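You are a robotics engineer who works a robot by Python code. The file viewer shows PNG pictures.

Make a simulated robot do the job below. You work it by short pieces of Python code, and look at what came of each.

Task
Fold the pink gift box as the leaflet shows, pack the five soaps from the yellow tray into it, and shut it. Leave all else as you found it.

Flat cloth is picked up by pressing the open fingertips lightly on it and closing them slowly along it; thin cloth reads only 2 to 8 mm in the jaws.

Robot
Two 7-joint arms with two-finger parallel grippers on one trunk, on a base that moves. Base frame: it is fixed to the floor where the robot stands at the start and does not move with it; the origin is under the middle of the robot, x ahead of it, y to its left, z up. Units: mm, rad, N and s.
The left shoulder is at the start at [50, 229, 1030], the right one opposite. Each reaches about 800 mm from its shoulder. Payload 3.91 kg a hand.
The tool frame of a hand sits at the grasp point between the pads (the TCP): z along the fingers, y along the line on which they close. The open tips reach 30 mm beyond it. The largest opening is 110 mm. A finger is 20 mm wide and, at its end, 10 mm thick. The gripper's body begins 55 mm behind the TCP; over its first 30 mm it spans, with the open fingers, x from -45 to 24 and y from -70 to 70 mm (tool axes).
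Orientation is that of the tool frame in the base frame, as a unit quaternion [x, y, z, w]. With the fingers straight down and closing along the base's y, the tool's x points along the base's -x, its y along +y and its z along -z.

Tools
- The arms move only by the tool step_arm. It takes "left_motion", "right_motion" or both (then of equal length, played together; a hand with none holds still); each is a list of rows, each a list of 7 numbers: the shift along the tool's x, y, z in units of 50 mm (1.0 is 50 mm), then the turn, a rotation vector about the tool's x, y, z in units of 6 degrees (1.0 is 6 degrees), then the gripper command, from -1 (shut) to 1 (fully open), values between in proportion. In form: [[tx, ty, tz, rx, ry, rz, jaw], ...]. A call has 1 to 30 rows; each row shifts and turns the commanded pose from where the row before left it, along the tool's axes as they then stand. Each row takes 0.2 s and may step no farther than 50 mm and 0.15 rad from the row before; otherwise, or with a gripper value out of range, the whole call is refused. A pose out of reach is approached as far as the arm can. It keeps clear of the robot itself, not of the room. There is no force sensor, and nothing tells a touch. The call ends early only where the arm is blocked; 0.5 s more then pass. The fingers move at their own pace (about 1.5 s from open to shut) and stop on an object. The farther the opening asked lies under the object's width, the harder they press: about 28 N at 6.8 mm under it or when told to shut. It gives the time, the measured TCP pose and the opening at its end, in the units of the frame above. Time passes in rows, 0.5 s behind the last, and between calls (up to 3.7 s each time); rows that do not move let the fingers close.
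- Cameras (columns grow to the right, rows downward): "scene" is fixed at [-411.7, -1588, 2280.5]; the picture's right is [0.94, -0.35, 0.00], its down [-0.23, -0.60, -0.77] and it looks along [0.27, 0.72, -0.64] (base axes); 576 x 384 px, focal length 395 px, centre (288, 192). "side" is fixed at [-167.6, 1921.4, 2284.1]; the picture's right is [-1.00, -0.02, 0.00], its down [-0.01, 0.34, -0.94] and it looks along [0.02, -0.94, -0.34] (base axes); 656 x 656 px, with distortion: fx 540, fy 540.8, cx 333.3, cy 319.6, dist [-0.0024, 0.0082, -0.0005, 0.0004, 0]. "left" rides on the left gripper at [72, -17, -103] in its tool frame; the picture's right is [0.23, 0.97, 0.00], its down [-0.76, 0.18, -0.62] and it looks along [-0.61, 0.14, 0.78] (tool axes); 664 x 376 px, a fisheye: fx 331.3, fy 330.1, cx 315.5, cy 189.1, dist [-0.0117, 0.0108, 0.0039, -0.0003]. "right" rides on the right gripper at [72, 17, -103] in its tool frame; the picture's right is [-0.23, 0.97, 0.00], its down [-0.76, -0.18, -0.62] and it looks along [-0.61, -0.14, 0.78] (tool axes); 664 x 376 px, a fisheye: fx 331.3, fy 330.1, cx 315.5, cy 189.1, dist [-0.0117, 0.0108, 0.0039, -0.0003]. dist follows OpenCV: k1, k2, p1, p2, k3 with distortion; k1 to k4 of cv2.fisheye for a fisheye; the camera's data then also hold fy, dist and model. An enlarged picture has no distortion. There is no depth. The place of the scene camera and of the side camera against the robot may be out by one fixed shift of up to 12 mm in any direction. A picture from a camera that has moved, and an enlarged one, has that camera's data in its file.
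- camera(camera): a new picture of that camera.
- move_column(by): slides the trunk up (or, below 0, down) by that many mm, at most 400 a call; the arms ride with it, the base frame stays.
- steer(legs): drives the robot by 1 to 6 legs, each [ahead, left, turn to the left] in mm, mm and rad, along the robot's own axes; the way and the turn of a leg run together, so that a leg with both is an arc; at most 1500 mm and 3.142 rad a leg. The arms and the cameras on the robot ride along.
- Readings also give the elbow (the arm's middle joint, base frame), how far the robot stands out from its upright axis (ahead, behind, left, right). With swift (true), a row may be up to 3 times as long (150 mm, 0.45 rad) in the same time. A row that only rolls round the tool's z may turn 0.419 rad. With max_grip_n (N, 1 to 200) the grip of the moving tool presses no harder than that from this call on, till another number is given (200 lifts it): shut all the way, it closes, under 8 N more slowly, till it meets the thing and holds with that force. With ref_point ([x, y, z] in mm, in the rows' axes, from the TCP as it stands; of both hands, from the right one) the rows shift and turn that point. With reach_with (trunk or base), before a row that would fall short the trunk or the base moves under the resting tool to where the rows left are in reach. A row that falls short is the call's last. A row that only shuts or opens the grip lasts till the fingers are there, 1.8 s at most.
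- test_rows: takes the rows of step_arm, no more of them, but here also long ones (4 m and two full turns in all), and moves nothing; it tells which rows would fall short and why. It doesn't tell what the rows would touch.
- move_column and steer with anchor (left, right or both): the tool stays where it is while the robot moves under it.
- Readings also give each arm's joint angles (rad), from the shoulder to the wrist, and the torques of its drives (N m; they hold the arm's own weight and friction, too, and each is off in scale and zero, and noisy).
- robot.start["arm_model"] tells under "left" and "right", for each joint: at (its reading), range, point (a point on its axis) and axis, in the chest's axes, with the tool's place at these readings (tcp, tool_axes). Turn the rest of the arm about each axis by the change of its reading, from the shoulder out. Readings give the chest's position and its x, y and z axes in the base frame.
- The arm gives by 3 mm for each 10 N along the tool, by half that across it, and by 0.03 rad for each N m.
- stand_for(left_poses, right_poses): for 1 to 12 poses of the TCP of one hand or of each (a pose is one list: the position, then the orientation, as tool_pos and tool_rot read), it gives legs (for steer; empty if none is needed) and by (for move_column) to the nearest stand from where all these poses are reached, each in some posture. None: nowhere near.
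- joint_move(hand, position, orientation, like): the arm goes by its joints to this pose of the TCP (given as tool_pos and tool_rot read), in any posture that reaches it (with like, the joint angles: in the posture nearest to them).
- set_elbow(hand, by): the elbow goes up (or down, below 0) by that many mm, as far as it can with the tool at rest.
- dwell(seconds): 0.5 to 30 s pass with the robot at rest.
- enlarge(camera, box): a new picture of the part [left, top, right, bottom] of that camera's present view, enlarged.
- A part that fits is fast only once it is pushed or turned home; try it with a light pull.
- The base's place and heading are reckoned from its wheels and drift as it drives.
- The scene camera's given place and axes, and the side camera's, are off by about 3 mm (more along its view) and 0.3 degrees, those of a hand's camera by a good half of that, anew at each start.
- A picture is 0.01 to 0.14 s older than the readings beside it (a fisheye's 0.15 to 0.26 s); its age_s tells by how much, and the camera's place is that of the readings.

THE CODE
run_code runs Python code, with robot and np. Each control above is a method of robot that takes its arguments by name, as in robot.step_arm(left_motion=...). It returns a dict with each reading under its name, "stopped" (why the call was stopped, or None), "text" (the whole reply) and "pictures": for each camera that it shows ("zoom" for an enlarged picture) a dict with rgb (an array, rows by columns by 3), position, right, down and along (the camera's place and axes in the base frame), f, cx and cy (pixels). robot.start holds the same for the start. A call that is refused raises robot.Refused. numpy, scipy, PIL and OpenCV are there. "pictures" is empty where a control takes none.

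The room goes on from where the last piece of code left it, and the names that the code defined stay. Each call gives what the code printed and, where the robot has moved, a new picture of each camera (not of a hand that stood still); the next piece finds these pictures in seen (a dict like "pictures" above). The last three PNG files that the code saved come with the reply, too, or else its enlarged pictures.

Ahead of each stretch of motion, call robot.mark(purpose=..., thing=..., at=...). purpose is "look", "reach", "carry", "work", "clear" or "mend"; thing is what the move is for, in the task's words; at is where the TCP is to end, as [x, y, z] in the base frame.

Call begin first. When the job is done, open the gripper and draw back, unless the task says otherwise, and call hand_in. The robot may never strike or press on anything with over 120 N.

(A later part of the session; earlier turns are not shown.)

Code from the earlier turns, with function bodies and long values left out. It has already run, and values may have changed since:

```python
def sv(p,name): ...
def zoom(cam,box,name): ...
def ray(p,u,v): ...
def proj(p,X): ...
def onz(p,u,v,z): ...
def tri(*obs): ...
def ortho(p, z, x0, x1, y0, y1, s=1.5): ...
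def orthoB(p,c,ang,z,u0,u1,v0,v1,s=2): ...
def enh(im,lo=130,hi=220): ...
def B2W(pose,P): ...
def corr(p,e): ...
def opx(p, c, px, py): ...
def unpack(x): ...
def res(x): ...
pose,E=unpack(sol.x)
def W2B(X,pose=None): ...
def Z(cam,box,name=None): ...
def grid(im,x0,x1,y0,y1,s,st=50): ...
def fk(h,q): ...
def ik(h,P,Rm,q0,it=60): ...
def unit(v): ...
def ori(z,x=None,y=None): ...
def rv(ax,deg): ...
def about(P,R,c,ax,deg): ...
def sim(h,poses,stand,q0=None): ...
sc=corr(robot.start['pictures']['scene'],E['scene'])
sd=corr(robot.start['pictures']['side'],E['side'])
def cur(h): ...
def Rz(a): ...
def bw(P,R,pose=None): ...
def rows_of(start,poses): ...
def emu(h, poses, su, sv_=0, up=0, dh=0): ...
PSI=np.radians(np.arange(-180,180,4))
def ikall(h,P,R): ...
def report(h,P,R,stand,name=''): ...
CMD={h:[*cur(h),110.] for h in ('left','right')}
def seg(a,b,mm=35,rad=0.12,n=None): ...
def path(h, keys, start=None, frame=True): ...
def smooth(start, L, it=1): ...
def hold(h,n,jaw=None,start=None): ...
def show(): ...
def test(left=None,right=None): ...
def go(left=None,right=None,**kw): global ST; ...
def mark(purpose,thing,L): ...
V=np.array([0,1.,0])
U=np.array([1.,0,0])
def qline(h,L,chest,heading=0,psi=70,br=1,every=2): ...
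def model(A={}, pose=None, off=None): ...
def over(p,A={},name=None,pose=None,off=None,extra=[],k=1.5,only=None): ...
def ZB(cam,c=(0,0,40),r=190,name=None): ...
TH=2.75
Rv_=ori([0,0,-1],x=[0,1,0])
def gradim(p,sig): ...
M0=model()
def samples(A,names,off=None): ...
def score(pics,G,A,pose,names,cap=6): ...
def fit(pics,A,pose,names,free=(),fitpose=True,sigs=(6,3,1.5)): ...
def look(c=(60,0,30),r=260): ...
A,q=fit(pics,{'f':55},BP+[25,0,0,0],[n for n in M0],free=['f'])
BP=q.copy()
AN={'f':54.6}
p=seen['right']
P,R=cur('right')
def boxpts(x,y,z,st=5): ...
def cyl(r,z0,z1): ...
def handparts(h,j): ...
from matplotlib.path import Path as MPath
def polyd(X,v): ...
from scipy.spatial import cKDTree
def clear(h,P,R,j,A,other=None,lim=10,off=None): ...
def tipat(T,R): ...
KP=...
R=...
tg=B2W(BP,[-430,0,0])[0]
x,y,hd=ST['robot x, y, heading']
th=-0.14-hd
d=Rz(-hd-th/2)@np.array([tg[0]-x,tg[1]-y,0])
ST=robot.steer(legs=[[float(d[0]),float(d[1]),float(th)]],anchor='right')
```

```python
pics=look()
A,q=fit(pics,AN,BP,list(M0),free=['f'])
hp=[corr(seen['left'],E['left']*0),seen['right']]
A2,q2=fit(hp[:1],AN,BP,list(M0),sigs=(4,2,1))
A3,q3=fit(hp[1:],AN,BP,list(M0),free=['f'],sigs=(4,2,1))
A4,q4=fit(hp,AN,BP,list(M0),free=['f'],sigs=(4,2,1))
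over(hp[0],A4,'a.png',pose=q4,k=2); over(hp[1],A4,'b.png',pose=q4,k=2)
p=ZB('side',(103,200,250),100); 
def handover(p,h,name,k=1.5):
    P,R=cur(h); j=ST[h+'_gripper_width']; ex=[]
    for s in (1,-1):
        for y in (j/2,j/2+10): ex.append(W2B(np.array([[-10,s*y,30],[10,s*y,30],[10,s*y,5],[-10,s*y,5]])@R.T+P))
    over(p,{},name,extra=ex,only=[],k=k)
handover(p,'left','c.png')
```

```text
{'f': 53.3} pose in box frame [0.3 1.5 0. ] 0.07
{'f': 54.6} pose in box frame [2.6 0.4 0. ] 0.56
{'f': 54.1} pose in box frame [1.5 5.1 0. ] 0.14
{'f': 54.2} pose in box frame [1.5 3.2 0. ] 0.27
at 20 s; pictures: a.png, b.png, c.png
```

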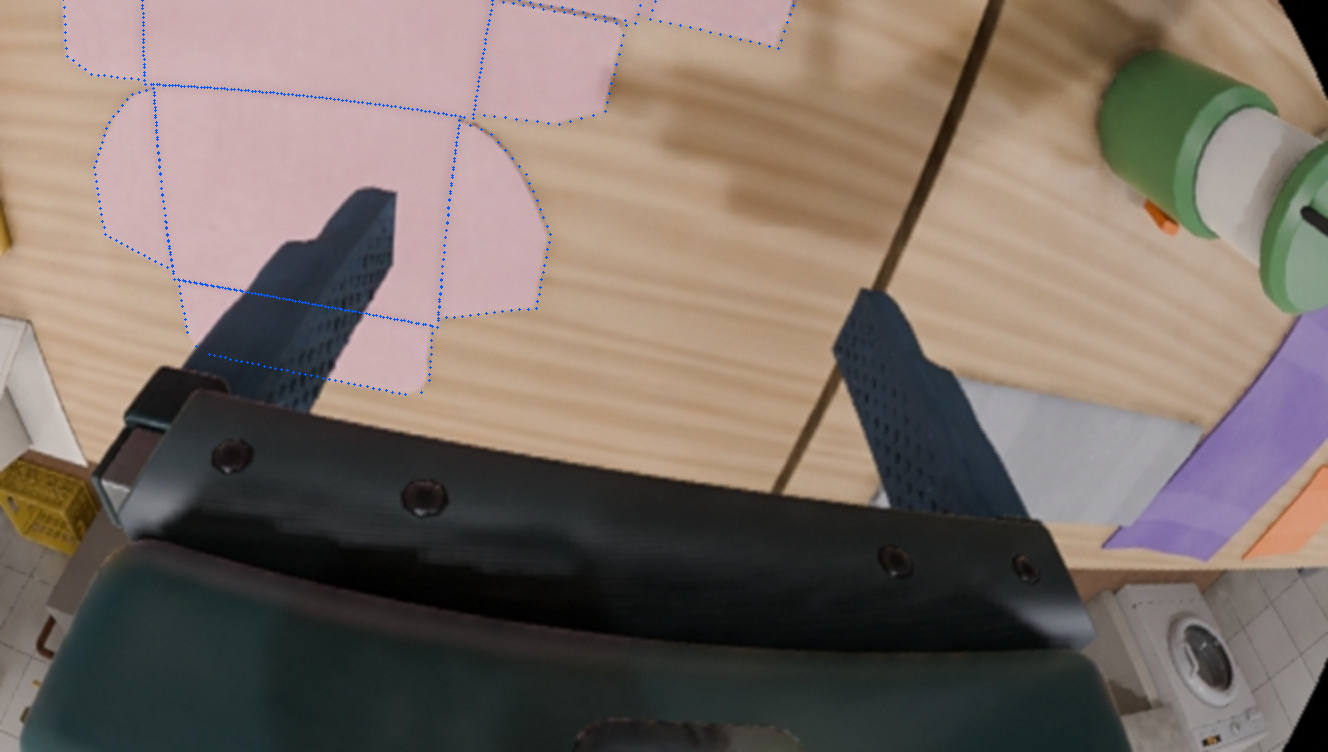

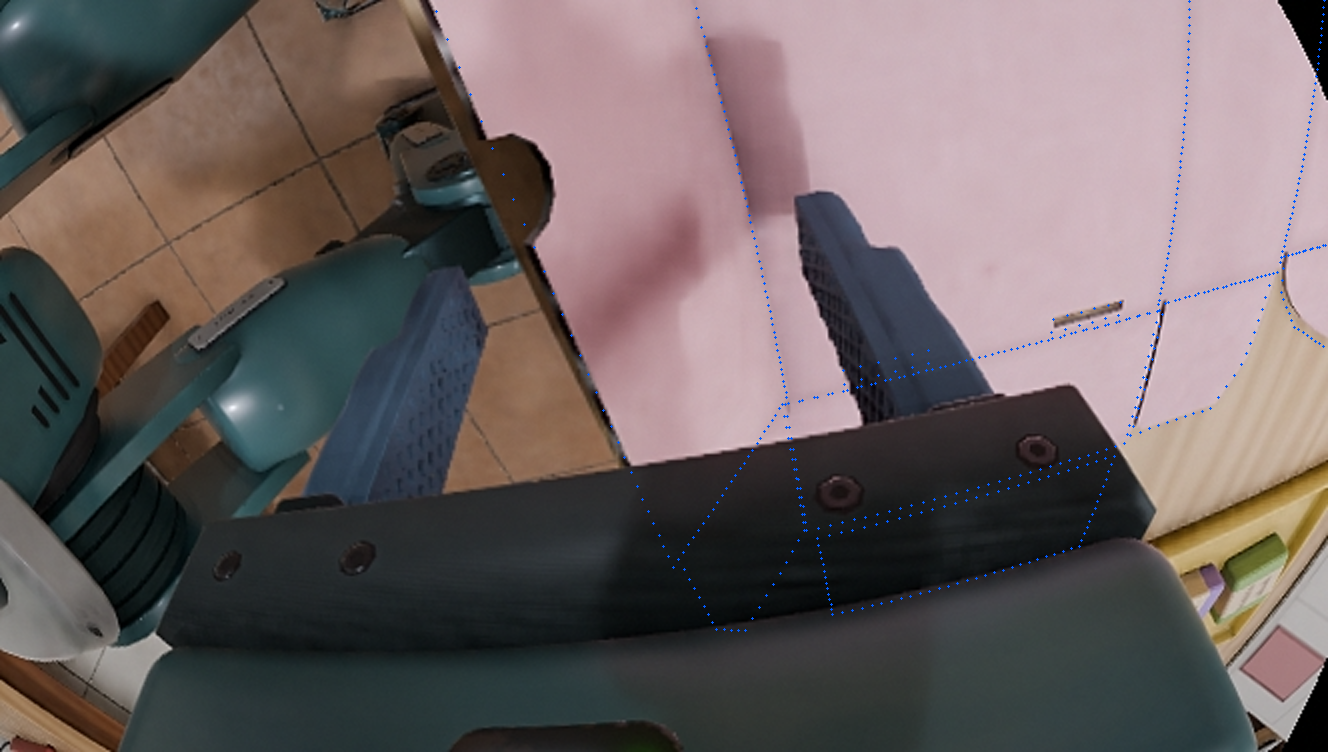

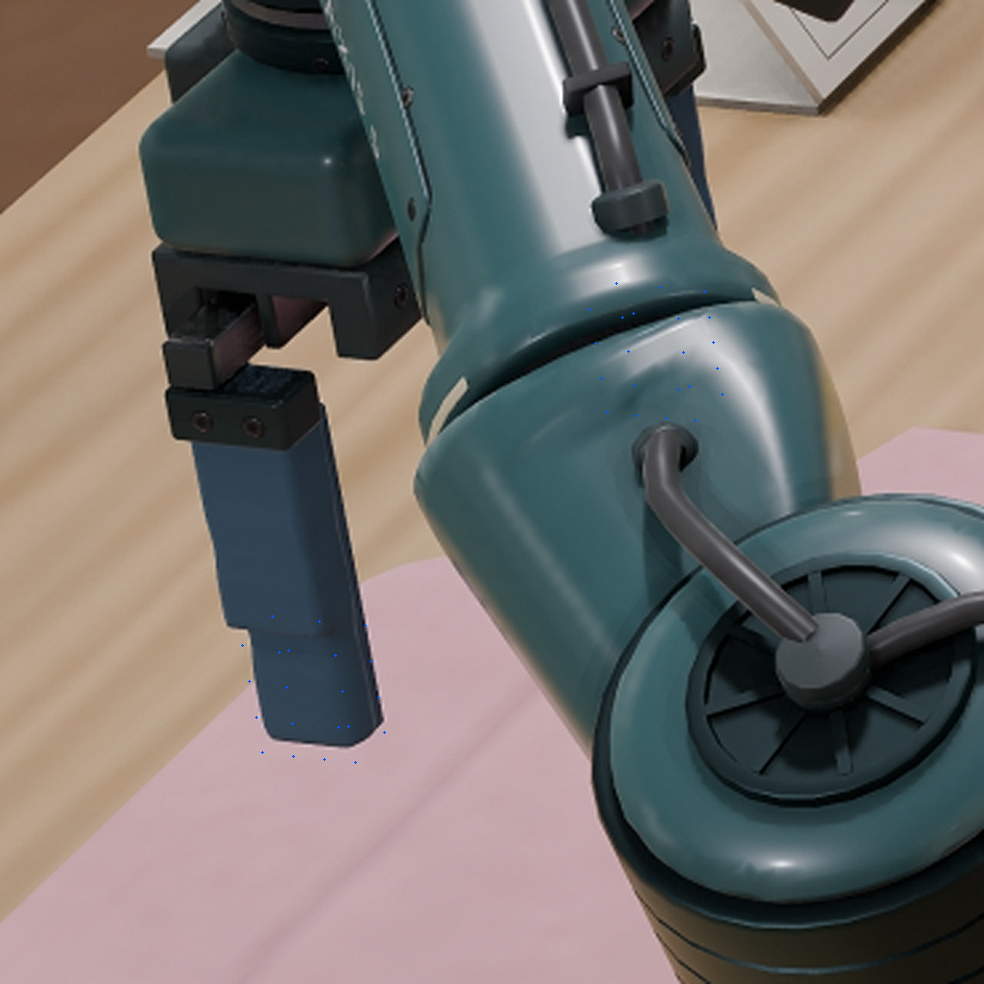

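```python
BP=(q+q4)/2
def cb(h): return W2B(CMD[h][0])[0],Rz(-BP[2])@CMD[h][1],CMD[h][2]
def dirv(phi,yaw,s=1):
    # fingers point inward from side s, phi below level, yaw toward +u
    ph,ya=np.radians(phi),np.radians(yaw); return np.array([np.cos(ph)*np.sin(ya),-s*np.cos(ph)*np.cos(ya),-np.sin(ph)])
Rp=ori(dirv(40,0),x=[0,0,1])
LP=path('left',[(tipat([60,95,45],Rp),Rp,0,40,0.13),(tipat([60,85,6.5],Rp),Rp,0,14)])
def fw(th,r=55,j=90,v=-45):
    t=np.radians(th); n=np.array([-np.sin(t),0,-np.cos(t)])
    c=np.array([-76.5-r*np.cos(t),v,1.4+r*np.sin(t)])+n*1.0
    return (c+[j/2,0,30],Rv_,j)
keys=[(np.array([-122+45,-45,80.]),Rv_,90,20)]+[(*fw(t),12) for t in (88,100,112,124,134,143,150)]
RP=path('right',keys)
RB=path('right',[(*fw(t),14) for t in (138,120,100)]+[(np.array([-76.5,-45,75.]),Rv_,90,14)],start=RP[-1])
test(left=LP,right=RP+RB)
for t in (100,130,150):
    print(t,clear('right',*fw(t),{'f':t},other=(tipat([60,85,9],Rp),Rp,0)),'|',clear('left',tipat([60,85,9],Rp),Rp,0,{'f':t}))
qline('left',LP,np.array(ST['chest position']),-0.138,psi=64,br=0)
```

```text
test left 17 / 1 every row is in reach
test right 21 / 1 every row is in reach
100 f-/f -0 | f+/table 1, f+/base -1, f-/table 1, f-/base -1, f-/b 5
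130 f-/f -0 | f+/table 1, f+/base -1, f-/table 1, f-/base -1, f-/b 5
150 f-/f -0 | f+/table 1, f+/base -1, f-/table 1, f-/base -1, f-/b 5
[100. 192. 247.] [ 1.41  0.56 -1.02  1.41  1.42 -2.    0.89] [319. 380. -34.] 0.01
[ 94. 181. 219.] [ 1.34  0.58 -1.02  1.4   1.51 -1.93  1.1 ] [314. 384. -50.] 0.08
[ 88. 169. 191.] [ 1.27  0.6  -1.01  1.4   1.59 -1.83  1.3 ] [306. 391. -68.] 0.18
[ 81. 158. 163.] [ 1.18  0.63 -0.99  1.41  1.66 -1.71  1.47] [294. 399. -89.] 0.3
[ 75. 146. 135.] [ 1.08  0.67 -0.97  1.44  1.71 -1.57  1.64] [ 279.  408. -110.] 0.43
[ 69. 135. 106.] [ 0.96  0.7  -0.94  1.48  1.75 -1.42  1.8 ] [ 260.  416. -133.] 0.59
[ 63. 124.  78.] [ 0.83  0.72 -0.91  1.52  1.76 -1.25  1.94] [ 238.  422. -154.] 0.76
[ 60. 115.  51.] [ 0.76  0.71 -0.91  1.52  1.76 -1.14  1.99] [ 227.  420. -170.] 0.86
[ 60. 108.  26.] [ 0.73  0.68 -0.93  1.47  1.75 -1.11  1.95] [ 226.  412. -179.] 0.9
at 20 s; pictures: scene, side
```

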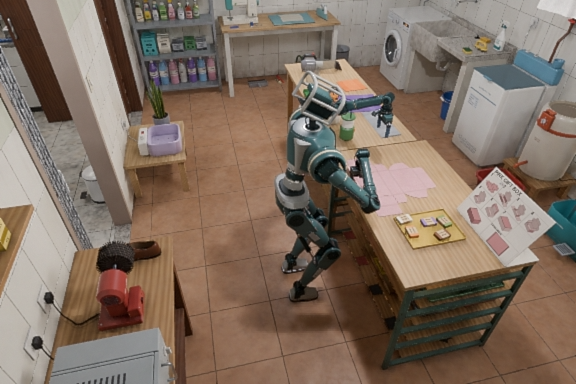

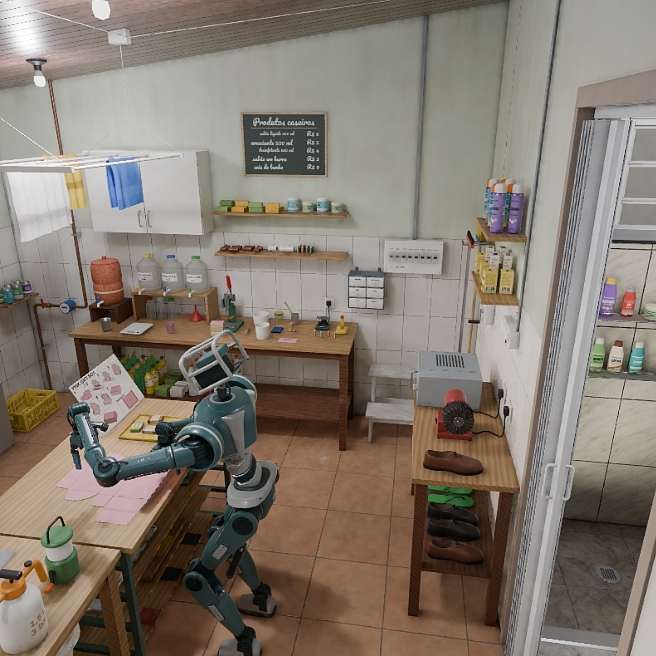

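```python
mark('reach','pink gift box, base',LP); go(left=LP)
print(ST['left_joint torques'])
p=ZB('side',(60,85,10),60); handover(p,'left','a.png')
```

```text
left B [ 59.2 108.5  30.6] err [-0.8  0.5  4.8] [-0.2 -0.3  0.1] jaw 0.0 q [ 0.8   0.72 -1.05  1.48  1.83 -1.04  1.93] elb [-193.  415.  188.]
right B [-108.7  -32.8   66.5] err [-0.2  0.2  0.5] [-0.1 -0.1 -0. ] jaw 76.1 q [ 0.77  0.29 -1.13  2.07 -2.22  2.02 -0.05] elb [-151. -305.  139.]
t 24.0 base [294.1, 7.5, -0.138] chest [293.3, 9.7, 1150.3]
[7.86, 1.87, 3.44, 0.47, -0.33, 0.0, -0.01]
at 24 s; pictures: scene, left, side, a.png
```

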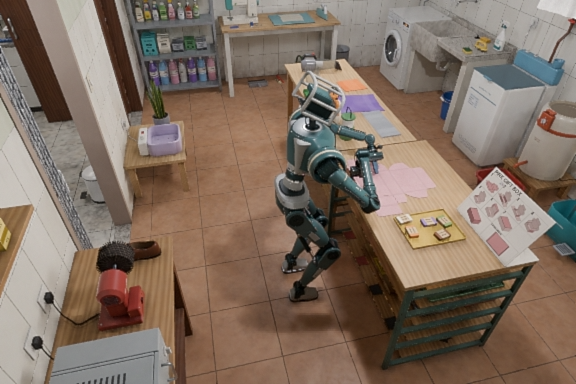

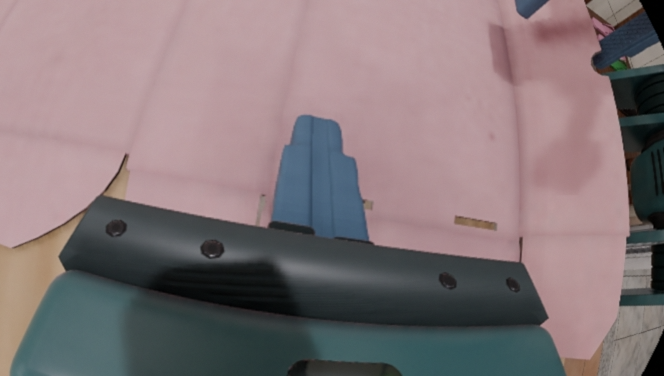

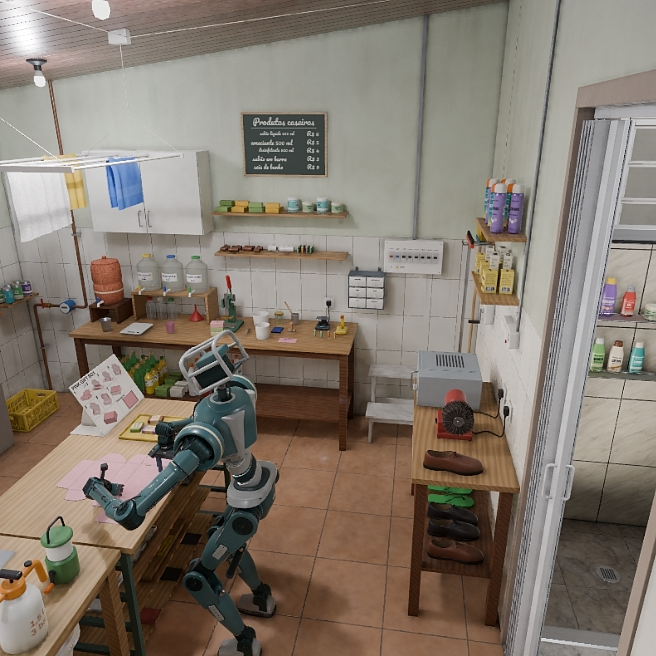

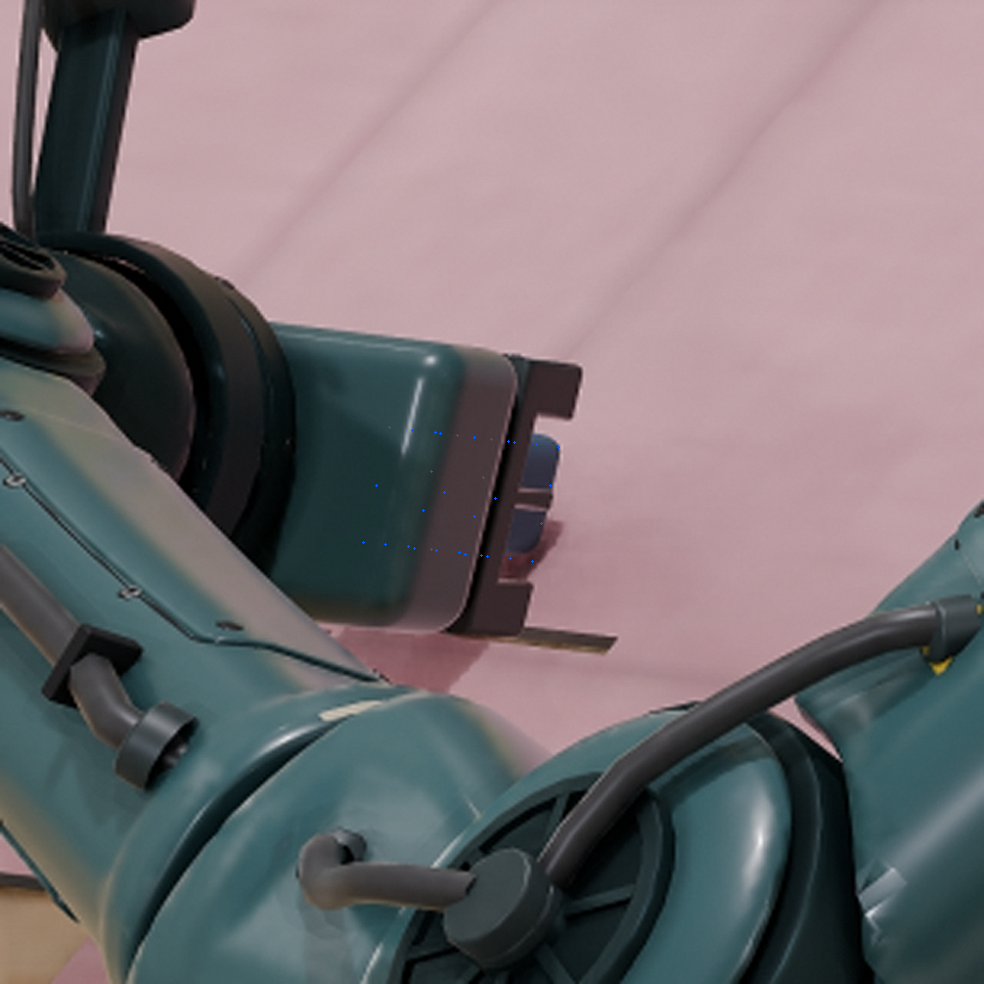

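```python
RP=path('right',keys)
RB=path('right',[(*fw(t),14) for t in (138,120,100)]+[(np.array([-76.5,-45,75.]),Rv_,90,14)],start=RP[-1])
mark('work','pink gift box, front wall',RP); go(right=RP)
pL=robot.camera(camera='left')['pictures']['left']; pS=ZB('scene',(-20,-60,20),150)
Ax,_=fit([pL,pS],{'f':150},BP,['f','efL','efR'],free=['f'],fitpose=False)
over(pS,Ax,'a.png',k=2)
go(right=RB)
pR=robot.camera(camera='right')['pictures']['right'];pS=ZB('scene',(-20,-60,20),150)
sv(pS,'b.png'); over(pR,{'f':90},'c.png')
```

```text
left B [ 57.6 108.   29.5] err [-2.4  0.   3.7] [-0.2 -0.3  0.1] jaw 0.0 q [ 0.8   0.72 -1.05  1.48  1.83 -1.04  1.93] elb [-193.  415.  188.]
right B [ 14.5 -43.9  64.9] err [-1.2  1.1  5.1] [0.2 0.9 0.3] jaw 90.8 q [ 1.14  0.35 -1.33  1.64 -1.96  1.68 -0.34] elb [ -98. -318.  231.]
t 26.9 base [294.0, 7.5, -0.138] chest [292.5, 9.5, 1150.4]
{'f': 161.5} pose in box frame [0. 0. 0.] 0.0
left B [ 58.9 107.5  29.1] err [-1.1 -0.5  3.3] [-0.2 -0.3  0.1] jaw 0.0 q [ 0.8   0.72 -1.05  1.48  1.83 -1.04  1.93] elb [-193.  415.  188.]
right B [-74.8 -45.4  74.6] err [ 1.7 -0.4 -0.4] [-0.1 -0.2  0.1] jaw 90.1 q [ 1.08  0.41 -1.36  2.   -1.98  1.76 -0.06] elb [-106. -341.  215.]
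t 29.7 base [294.1, 7.5, -0.138] chest [294.4, 9.8, 1150.4]
at 30 s; pictures: scene, right, side, a.png, b.png, c.png
```

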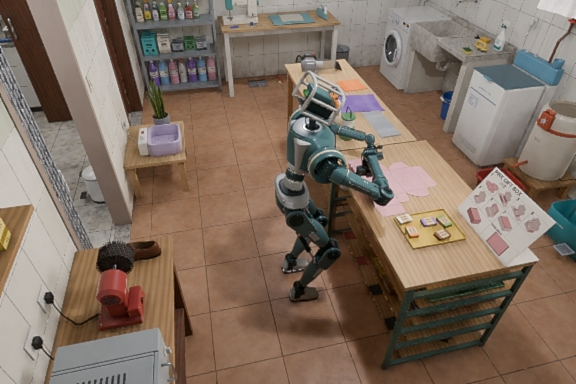

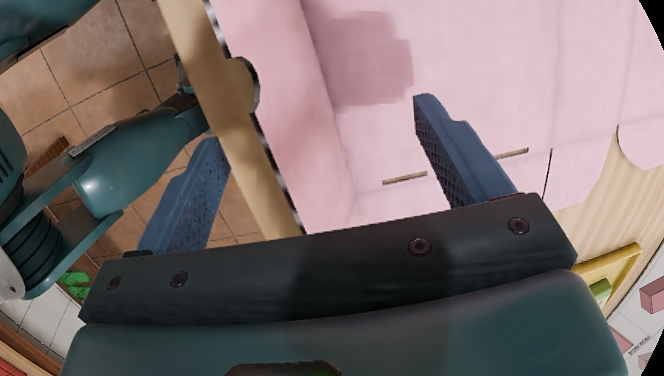

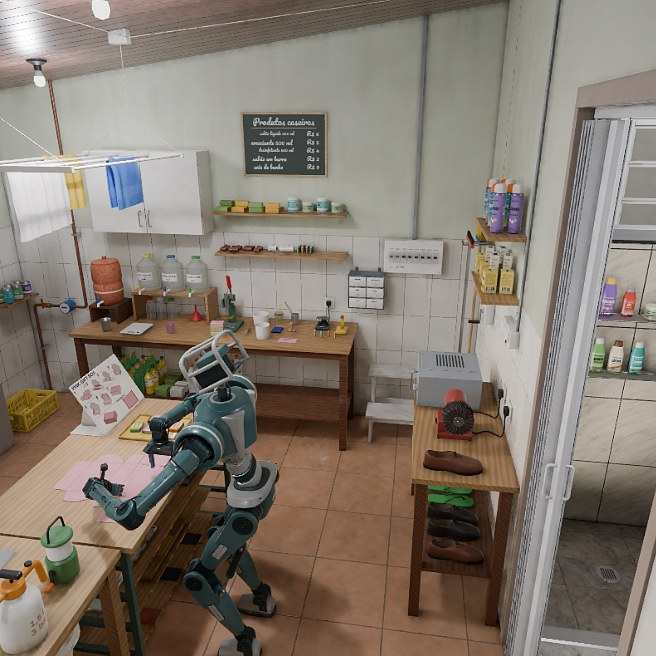

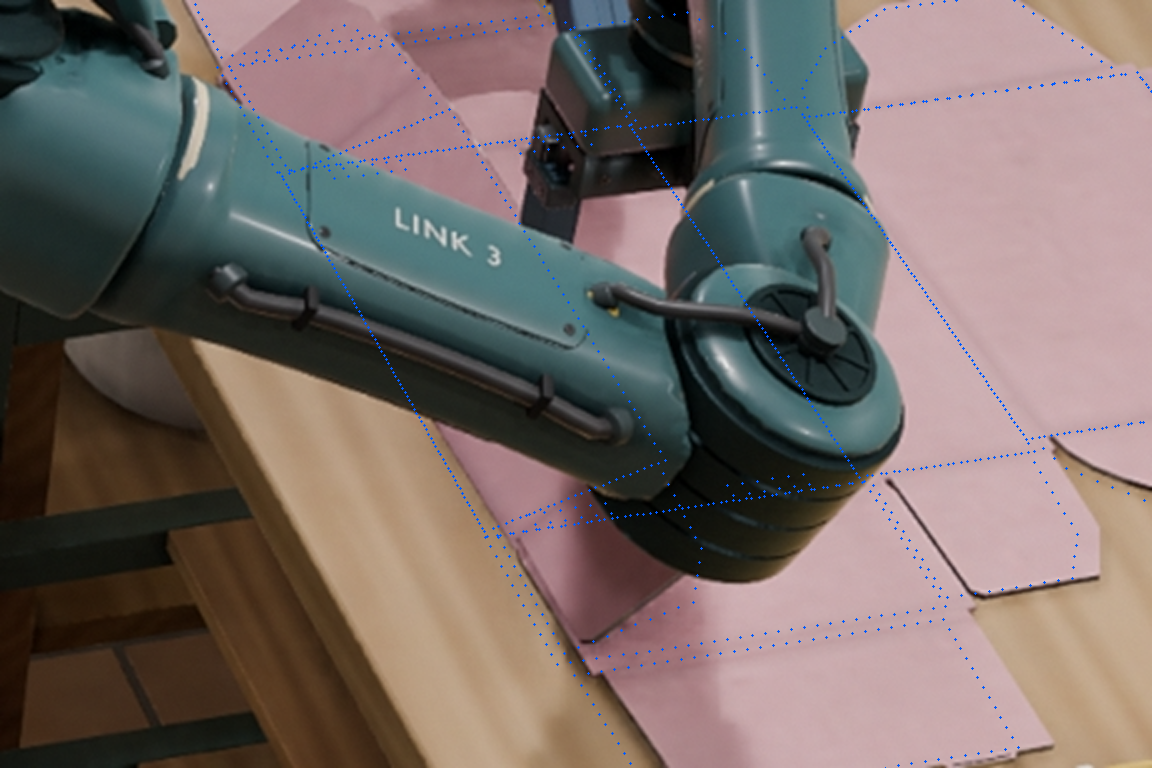

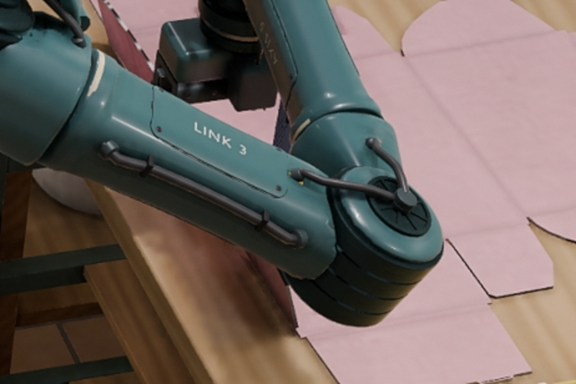

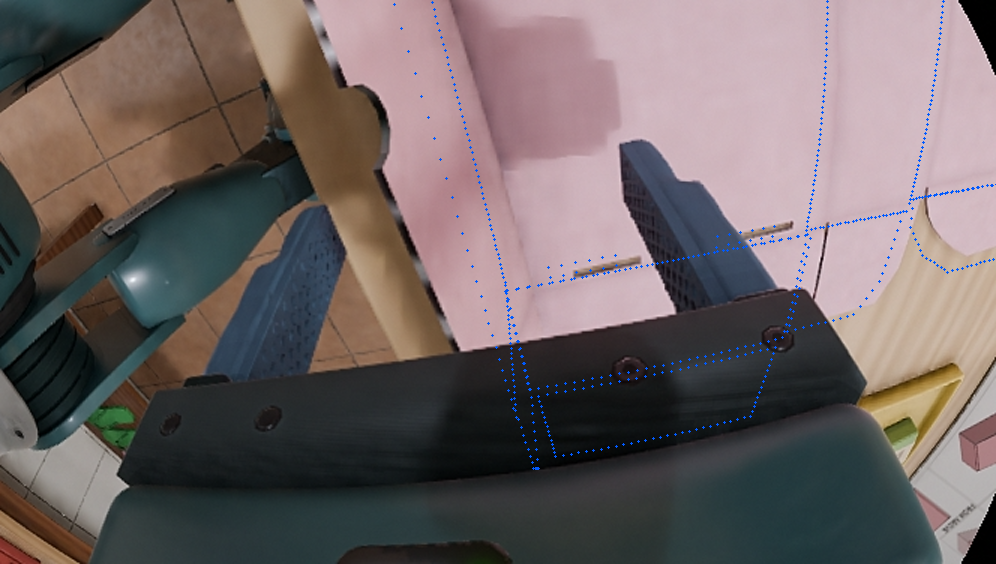

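```python
pics=look()+[pR]
pL2=robot.camera(camera='left')['pictures']['left']
A,q=fit(pics+[pL2],{'f':70},BP+[7,0,0.02,0],list(M0),free=['f'])
for f0 in (130,140,150):
    Ax,qx=fit([pL],{'f':f0},q,list(M0),free=['f'],sigs=(3,1.5,1),fitpose=False)
over(pL,Ax,'a.png',pose=qx,k=2); over(pL2,A,'b.png',pose=q,k=2); over(pR,A,'c.png',pose=q,k=2)
```

```text
{'f': 72.2} pose in box frame [ 7.1 -3.   0. ] 2.86
{'f': 139.5} pose in box frame [ 7.1 -3.   0. ] 2.86
{'f': 139.4} pose in box frame [ 7.1 -3.   0. ] 2.86
{'f': 159.8} pose in box frame [ 7.1 -3.   0. ] 2.86
at 30 s; pictures: a.png, b.png, c.png
```

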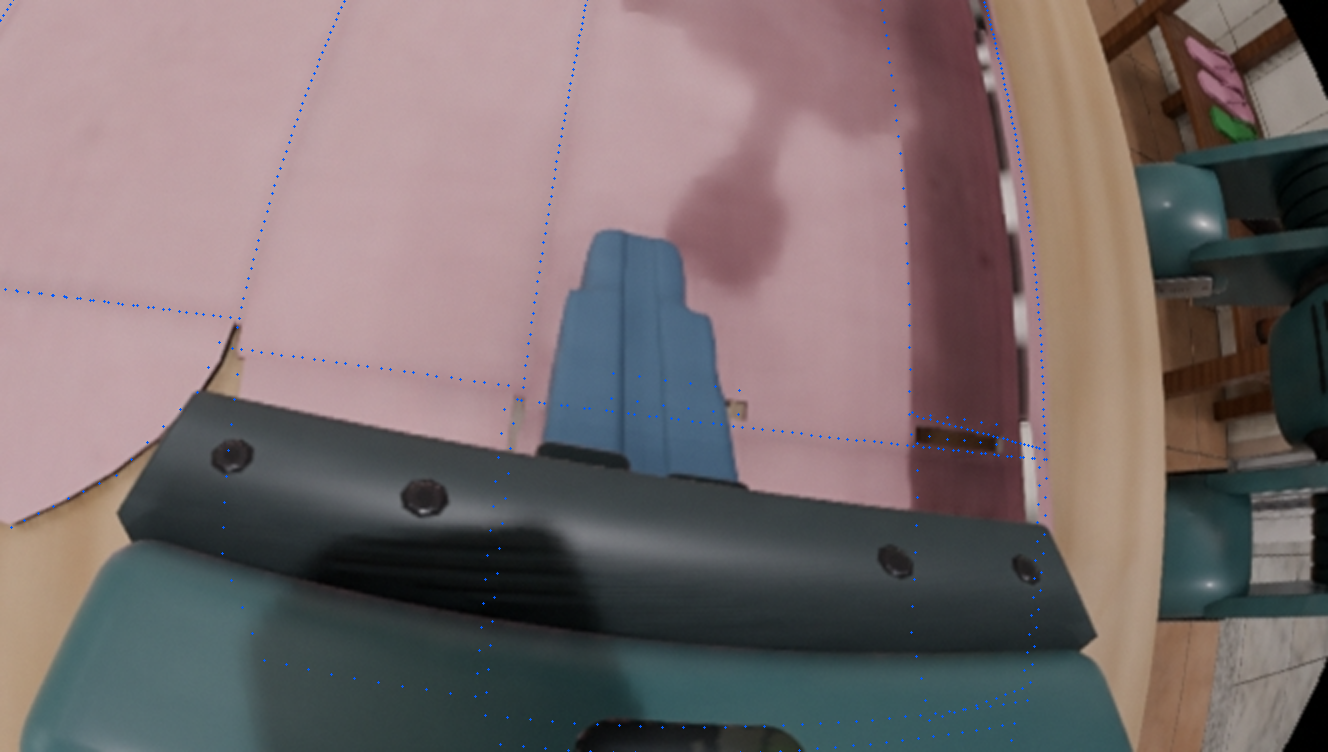

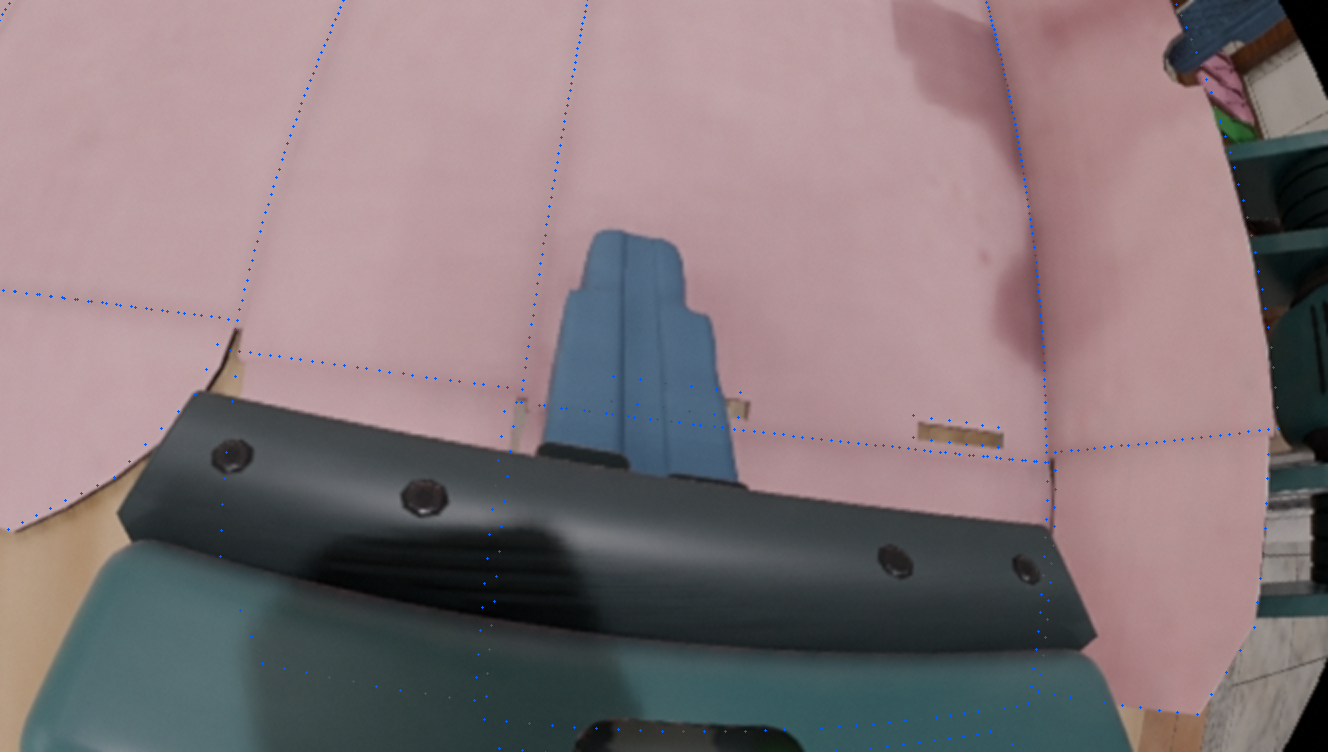

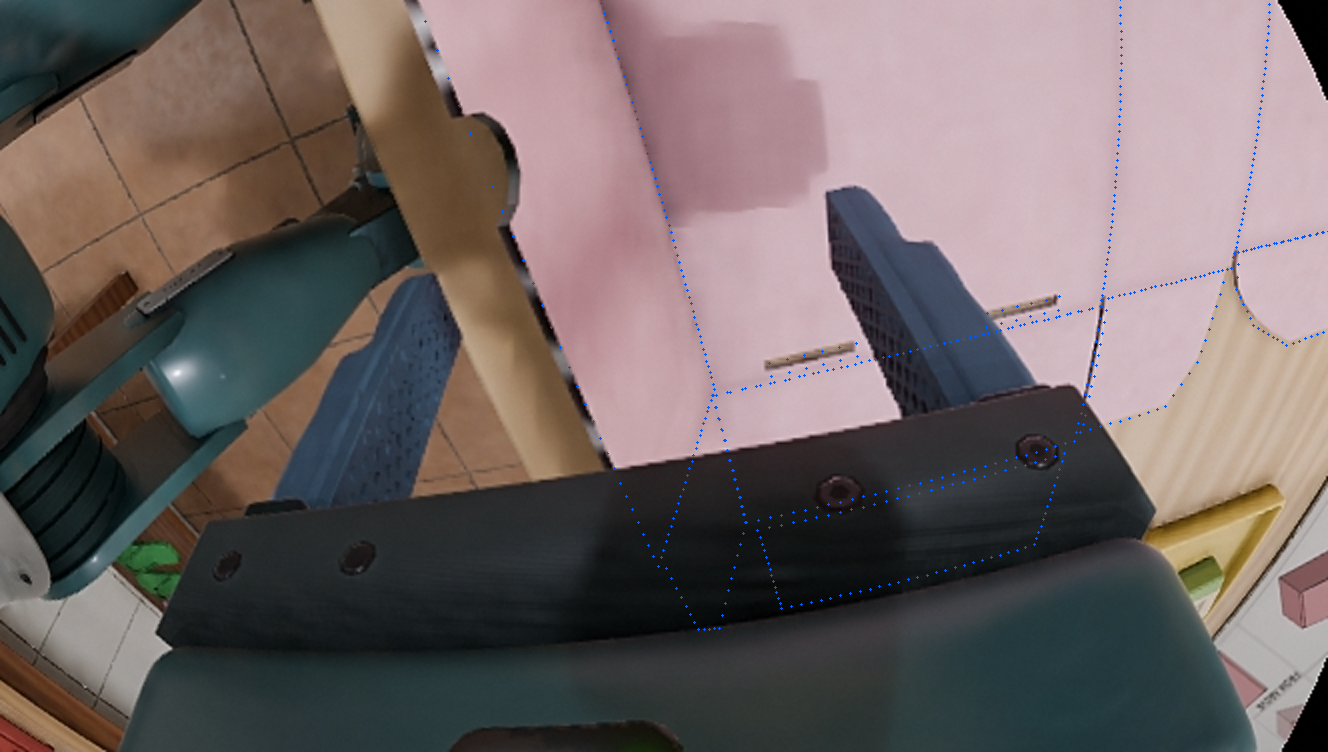

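```python
BP=q.copy(); BP[3]=801.0; AN={'f':72.2}
def fgrip(th,v=-45,r=46,up=0,du=0):
    # right hand on the front wall, wall at th degrees, TCP r from the crease
    P,R=about([-76.5,v,1.4+r],Rv_,[-76.5,0,1.4],V,th-90); return P+[du,0,up],R
RG=path('right',[(*fgrip(72,r=52),50,14),(*fgrip(72),20,4)]); RG+=hold('right',1,0,RG[-1])
Rs=ori(dirv(25,-8),x=[0,0,1])
LW=path('left',[(tipat([66,95,30],Rp),Rp,0,20),(tipat([135,200,34],Rs),Rs,0,30),(tipat([146,215,14],Rs),Rs,0,20)]); LW=smooth(CMD['left'],LW,1)
RL=path('right',[(*fgrip(72,up=105),0,16)],start=RG[-1])
if test(left=LW,right=RG+RL):
    mark('reach','pink gift box, front wall',RG); go(right=RG)
    mark('reach','pink gift box, back wall',LW); go(left=LW)
    if 1<ST['right_gripper_width']<4.5:
        mark('work','pink gift box, lift it to get under the back wall',RL); go(right=RL)
pics=look((80,0,50),280); sv(pics[0],'a.png'); sv(pics[1],'b.png')
```

```text
test left 9 / 1 left hand would fall short: row 9 (row 9: joint 4 at its end (1 is at the shoulder); short by 9.0 mm and 0.0 rad; the last pose is in reach with the trunk moved by -50.0 mm; with reach_with the robot looks for a place from which the rows are in reach)
test right 13 / 1 every row is in reach
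at 30 s; pictures: scene, side, a.png, b.png
```

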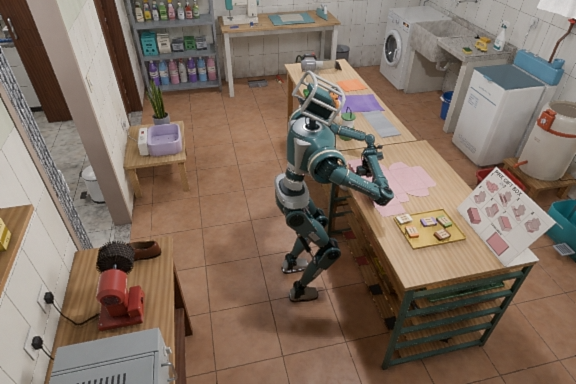

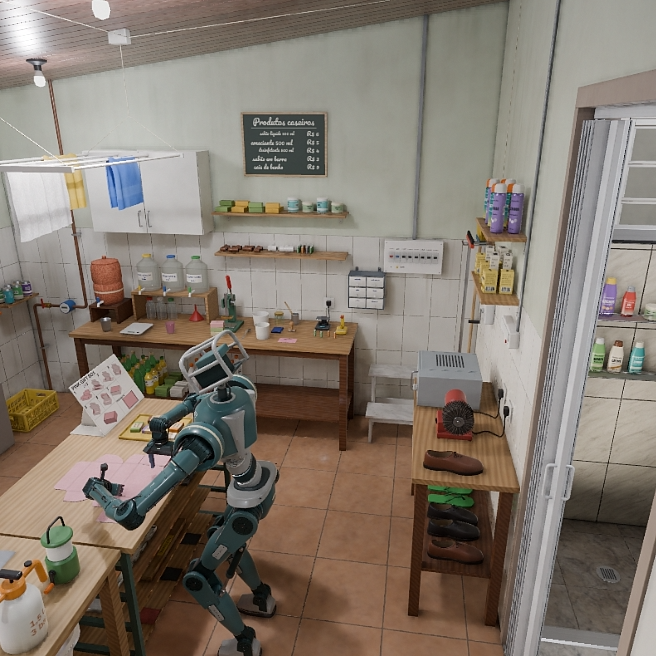

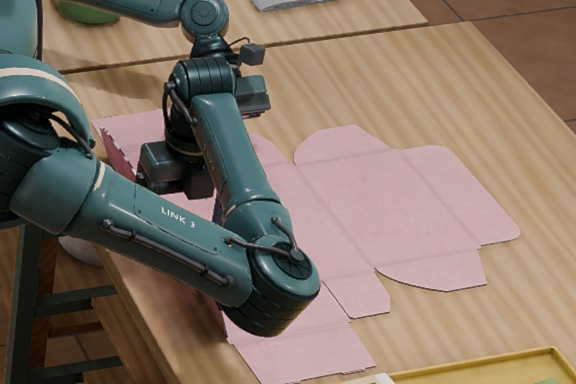

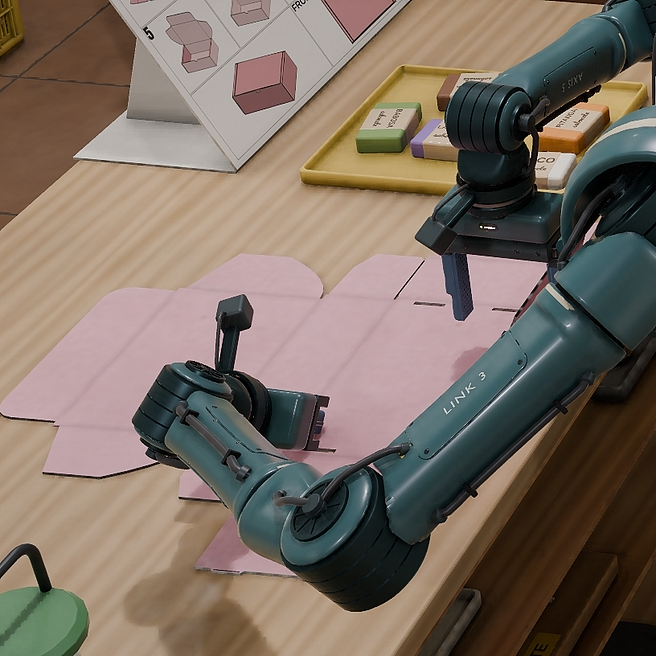

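```python
print('lantern top',tri((sc,347,117),(sd,57,535)))
print('lantern base',onz(sc,347,135,800),onz(sd,63,574,800))
print('spray',tri((sc,332,100),(sd,12,590)))
BPold=BP.copy()
x,y,hd=ST['robot x, y, heading']; c=np.array([x,y,0])+Rz(hd)@[395,25,0]
BPn=np.array([c[0],c[1],hd,801.0]); print(BPold,BPn)
BP=BPold
RG=path('right',[(*fgrip(72,r=52),50,14),(*fgrip(72),20,4)]); RG+=hold('right',1,0,RG[-1])
l0=path('left',[(tipat([66,98,30],Rp),Rp,0,20)])
BP=BPn
LW=l0+path('left',[(tipat([135,205,34],Rs),Rs,0,30),(tipat([141,220,14],Rs),Rs,0,20)],start=l0[-1]); LW=smooth(CMD['left'],LW,1)
RL=path('right',[(*fgrip(75,up=105),0,16)],start=RG[-1])
BP=BPold
ok=test(left=LW,right=RG+RL)
M=Rz(-hd)
for P,R,j in LW[-1:]:
    Q,EL,mg=ikall('left',M@(P-ST['chest position']),M@R)
    for i in range(50,66,4): print(np.degrees(PSI[i]),Rz(hd)@EL[i]+ST['chest position'],P-190*R[:,2])
```

```text
lantern top (array([799.49, 478.24, 967.17]), [5.7, 5.7])
lantern base [827.58 506.77 800.  ] [813.54 475.99 800.  ]
spray (array([805.76, 719.74, 978.22]), [8.9, 8.9])
[720.38 -48.02  -0.09 801.  ] [688.78 -22.07  -0.14 801.  ]
test left 9 / 1 every row is in reach
test right 14 / 1 every row is in reach
20.0 [630.89 309.62 992.74] [913.35 368.19 907.98]
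36.0 [630.47 319.65 997.53] [913.35 368.19 907.98]
52.0 [ 631.47  328.18 1004.61] [913.35 368.19 907.98]
68.0 [ 633.81  334.53 1013.45] [913.35 368.19 907.98]
at 30 s; pictures: scene, side
```

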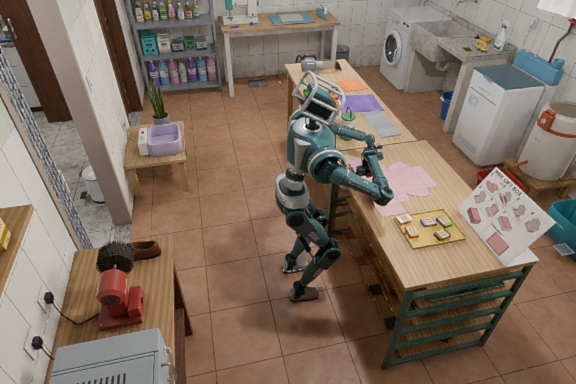

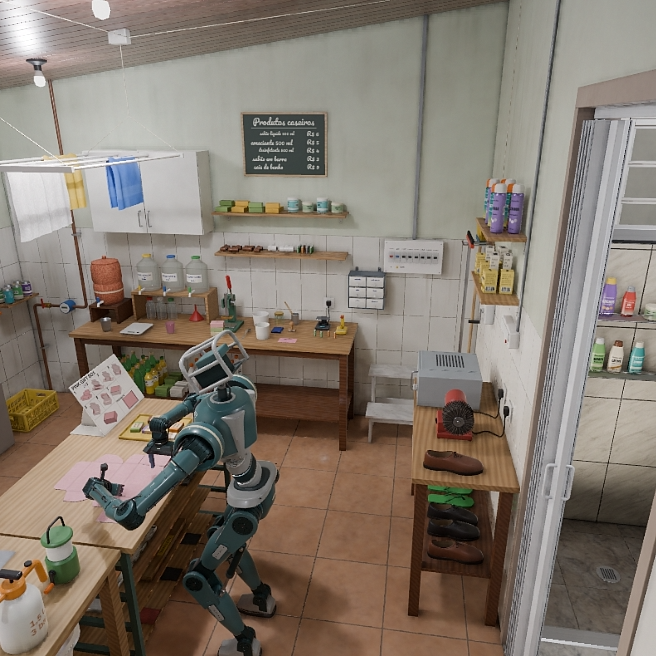

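```python
c=np.array([x,y,0])+Rz(hd)@[395,15,0]; BPn=np.array([c[0],c[1],hd,801.0])
BP=BPn
LW=l0+path('left',[(tipat([135,205,34],Rs),Rs,0,30),(tipat([141,218,14],Rs),Rs,0,20)],start=l0[-1]); LW=smooth(CMD['left'],LW,1)
RL=path('right',[(*fgrip(75,up=105),0,16)],start=RG[-1])
BP=BPold
if test(left=LW,right=RG+RL):
    mark('reach','pink gift box, front wall',RG); go(right=RG)
    BP=BPn
    mark('reach','pink gift box, back wall',LW); go(left=LW)
    if 1<ST['right_gripper_width']<4.5:
        mark('work','pink gift box, lift it to get under the back wall',RL); go(right=RL)
pics=look((80,0,50),280); sv(pics[0],'a.png'); sv(pics[1],'b.png')
```

```text
test left 9 / 1 every row is in reach
test right 14 / 1 every row is in reach
left B [ 57.3 107.7  28.7] err [-1.1 -0.5  3.3] [-0.2 -0.3  0.1] jaw 0.0 q [ 0.8   0.72 -1.05  1.48  1.83 -1.04  1.93] elb [-179.  428.  187.]
right B [-90.6 -45.7  45.3] err [ 0.2 -0.7  0.2] [-0.1 -0.   0.2] jaw 2.7 q [ 1.04  0.47 -1.54  2.18 -2.39  1.68  0.03] elb [-146. -345.  207.]
t 31.8 base [294.1, 7.5, -0.138] chest [294.3, 9.7, 1150.4]
left B [142.3 244.   27.6] err [-2.5 -1.   0.9] [-0.2  0.1 -0.1] jaw 0.0 q [ 0.96  0.53 -0.89  0.5   2.1  -1.68  1.18] elb [-108.  361.  202.]
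right B [-53.2 -60.7  45.4] err [ 0.7 -0.5  0.3] [-0.1 -0.3  0.3] jaw 2.7 q [ 1.04  0.47 -1.54  2.18 -2.39  1.68  0.03] elb [ -96. -362.  207.]
t 34.1 base [294.1, 7.5, -0.138] chest [294.4, 8.6, 1149.8]
left B [142.5 244.   27.7] err [-2.3 -0.9  1. ] [-0.   0.1  0.1] jaw 0.0 q [ 0.96  0.54 -0.88  0.51  2.1  -1.68  1.19] elb [-117.  365.  203.]
right B [-88.4 -46.1 153.2] err [ 0.  -1.1  2.4] [-0.  -0.1  0.1] jaw 2.7 q [ 1.48  0.36 -1.54  2.3  -1.89  1.72  0.34] elb [ -48. -334.  325.]
t 36.1 base [294.1, 7.5, -0.138] chest [295.1, 9.9, 1149.6]
at 36 s; pictures: scene, right, left, side, a.png, b.png
```

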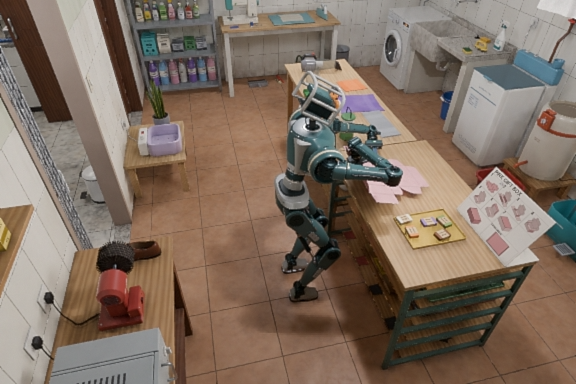

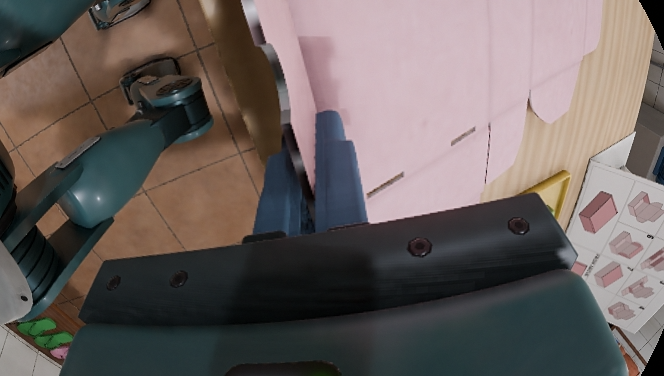

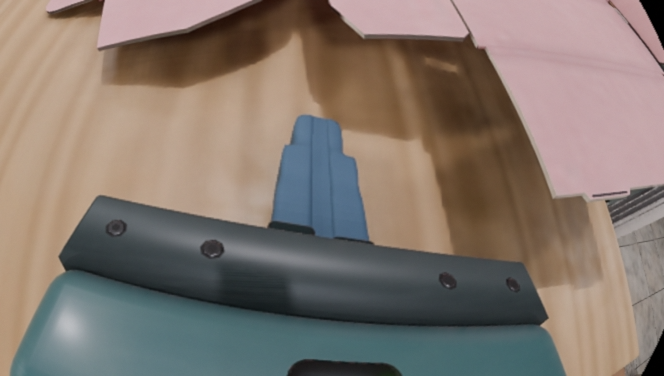

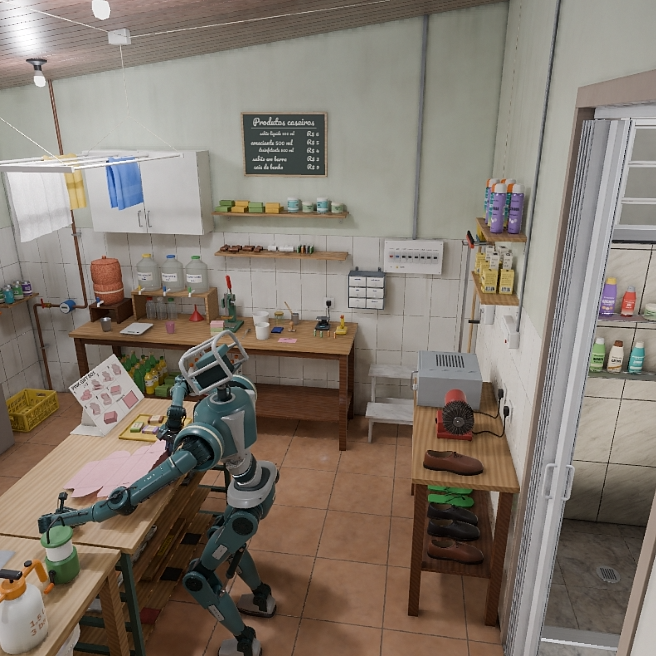

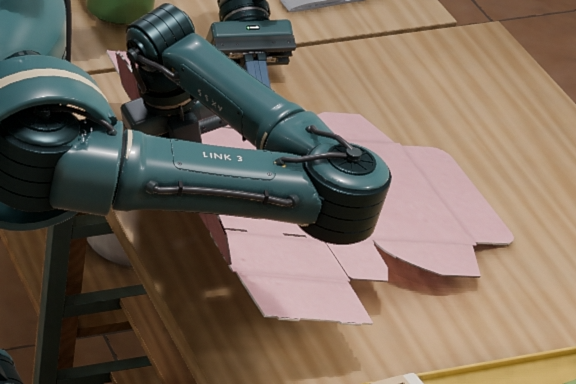

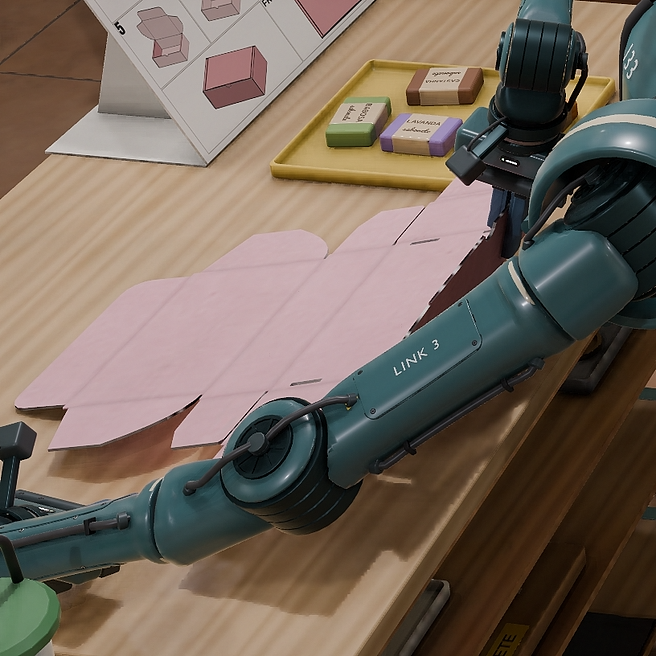

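```python
_model=model
def model(A={},pose=None,off=None):
    if off is None and any(k in A for k in ('pitch','up','roll')):
        off=np.eye(4); R=rv(U,A.get('roll',0))@rv(V,A.get('pitch',0)); c=np.array([-76.5,0,1.4]); off[:3,:3]=R; off[:3,3]=c-R@c+[0,0,A.get('up',0)]
    return _model(A,off=off)
pL=seen['left']; pR=seen['right']
A,q=fit(pics+[pL,pR],{'f':88,'pitch':13,'up':107},BP,list(M0),free=['pitch','up','roll'])
A,q=fit(pics+[pL,pR],A,q,list(M0),free=['pitch','up','roll','b','lid','oL','oR'],sigs=(3,1.5,1.5))
over(pL,A,'a.png',pose=q,k=2); over(pics[1],A,'b.png',pose=q);over(pics[0],A,'c.png',pose=q,k=2)
m=model(A); print(m['b'],m['ebL'],m['t'][3:5],m['iL'])
```

```text
{'f': 88.0, 'pitch': 13.4, 'up': 100.1, 'roll': 0.2} pose in box frame [1.5 1.  0. ] -0.01
{'f': 88.0, 'pitch': 13.7, 'up': 101.5, 'roll': 0.1, 'b': 0.0, 'lid': 0.4, 'oL': 0.5, 'oR': -0.8} pose in box frame [1.4 0.7 0. ] 0.04
[[  72.12 -113.93   66.34]
 [ 143.04 -113.9    49.02]
 [ 143.04  114.1    49.45]
 [  72.12  114.07   66.77]] [[ 75.52 114.07  65.94]
 [ 75.52 186.57  66.07]
 [125.06 186.59  53.97]
 [137.69 163.1   50.84]
 [140.61 114.1   50.04]] [[353.74 -84.8   -0.7 ]
 [353.74  85.19  -0.38]] [[-73.42 198.   103.22]
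 [-70.36 268.99 103.25]
 [ 66.61 269.06  69.77]
 [ 69.37 198.06  68.33]]
at 36 s; pictures: a.png, b.png, c.png
```

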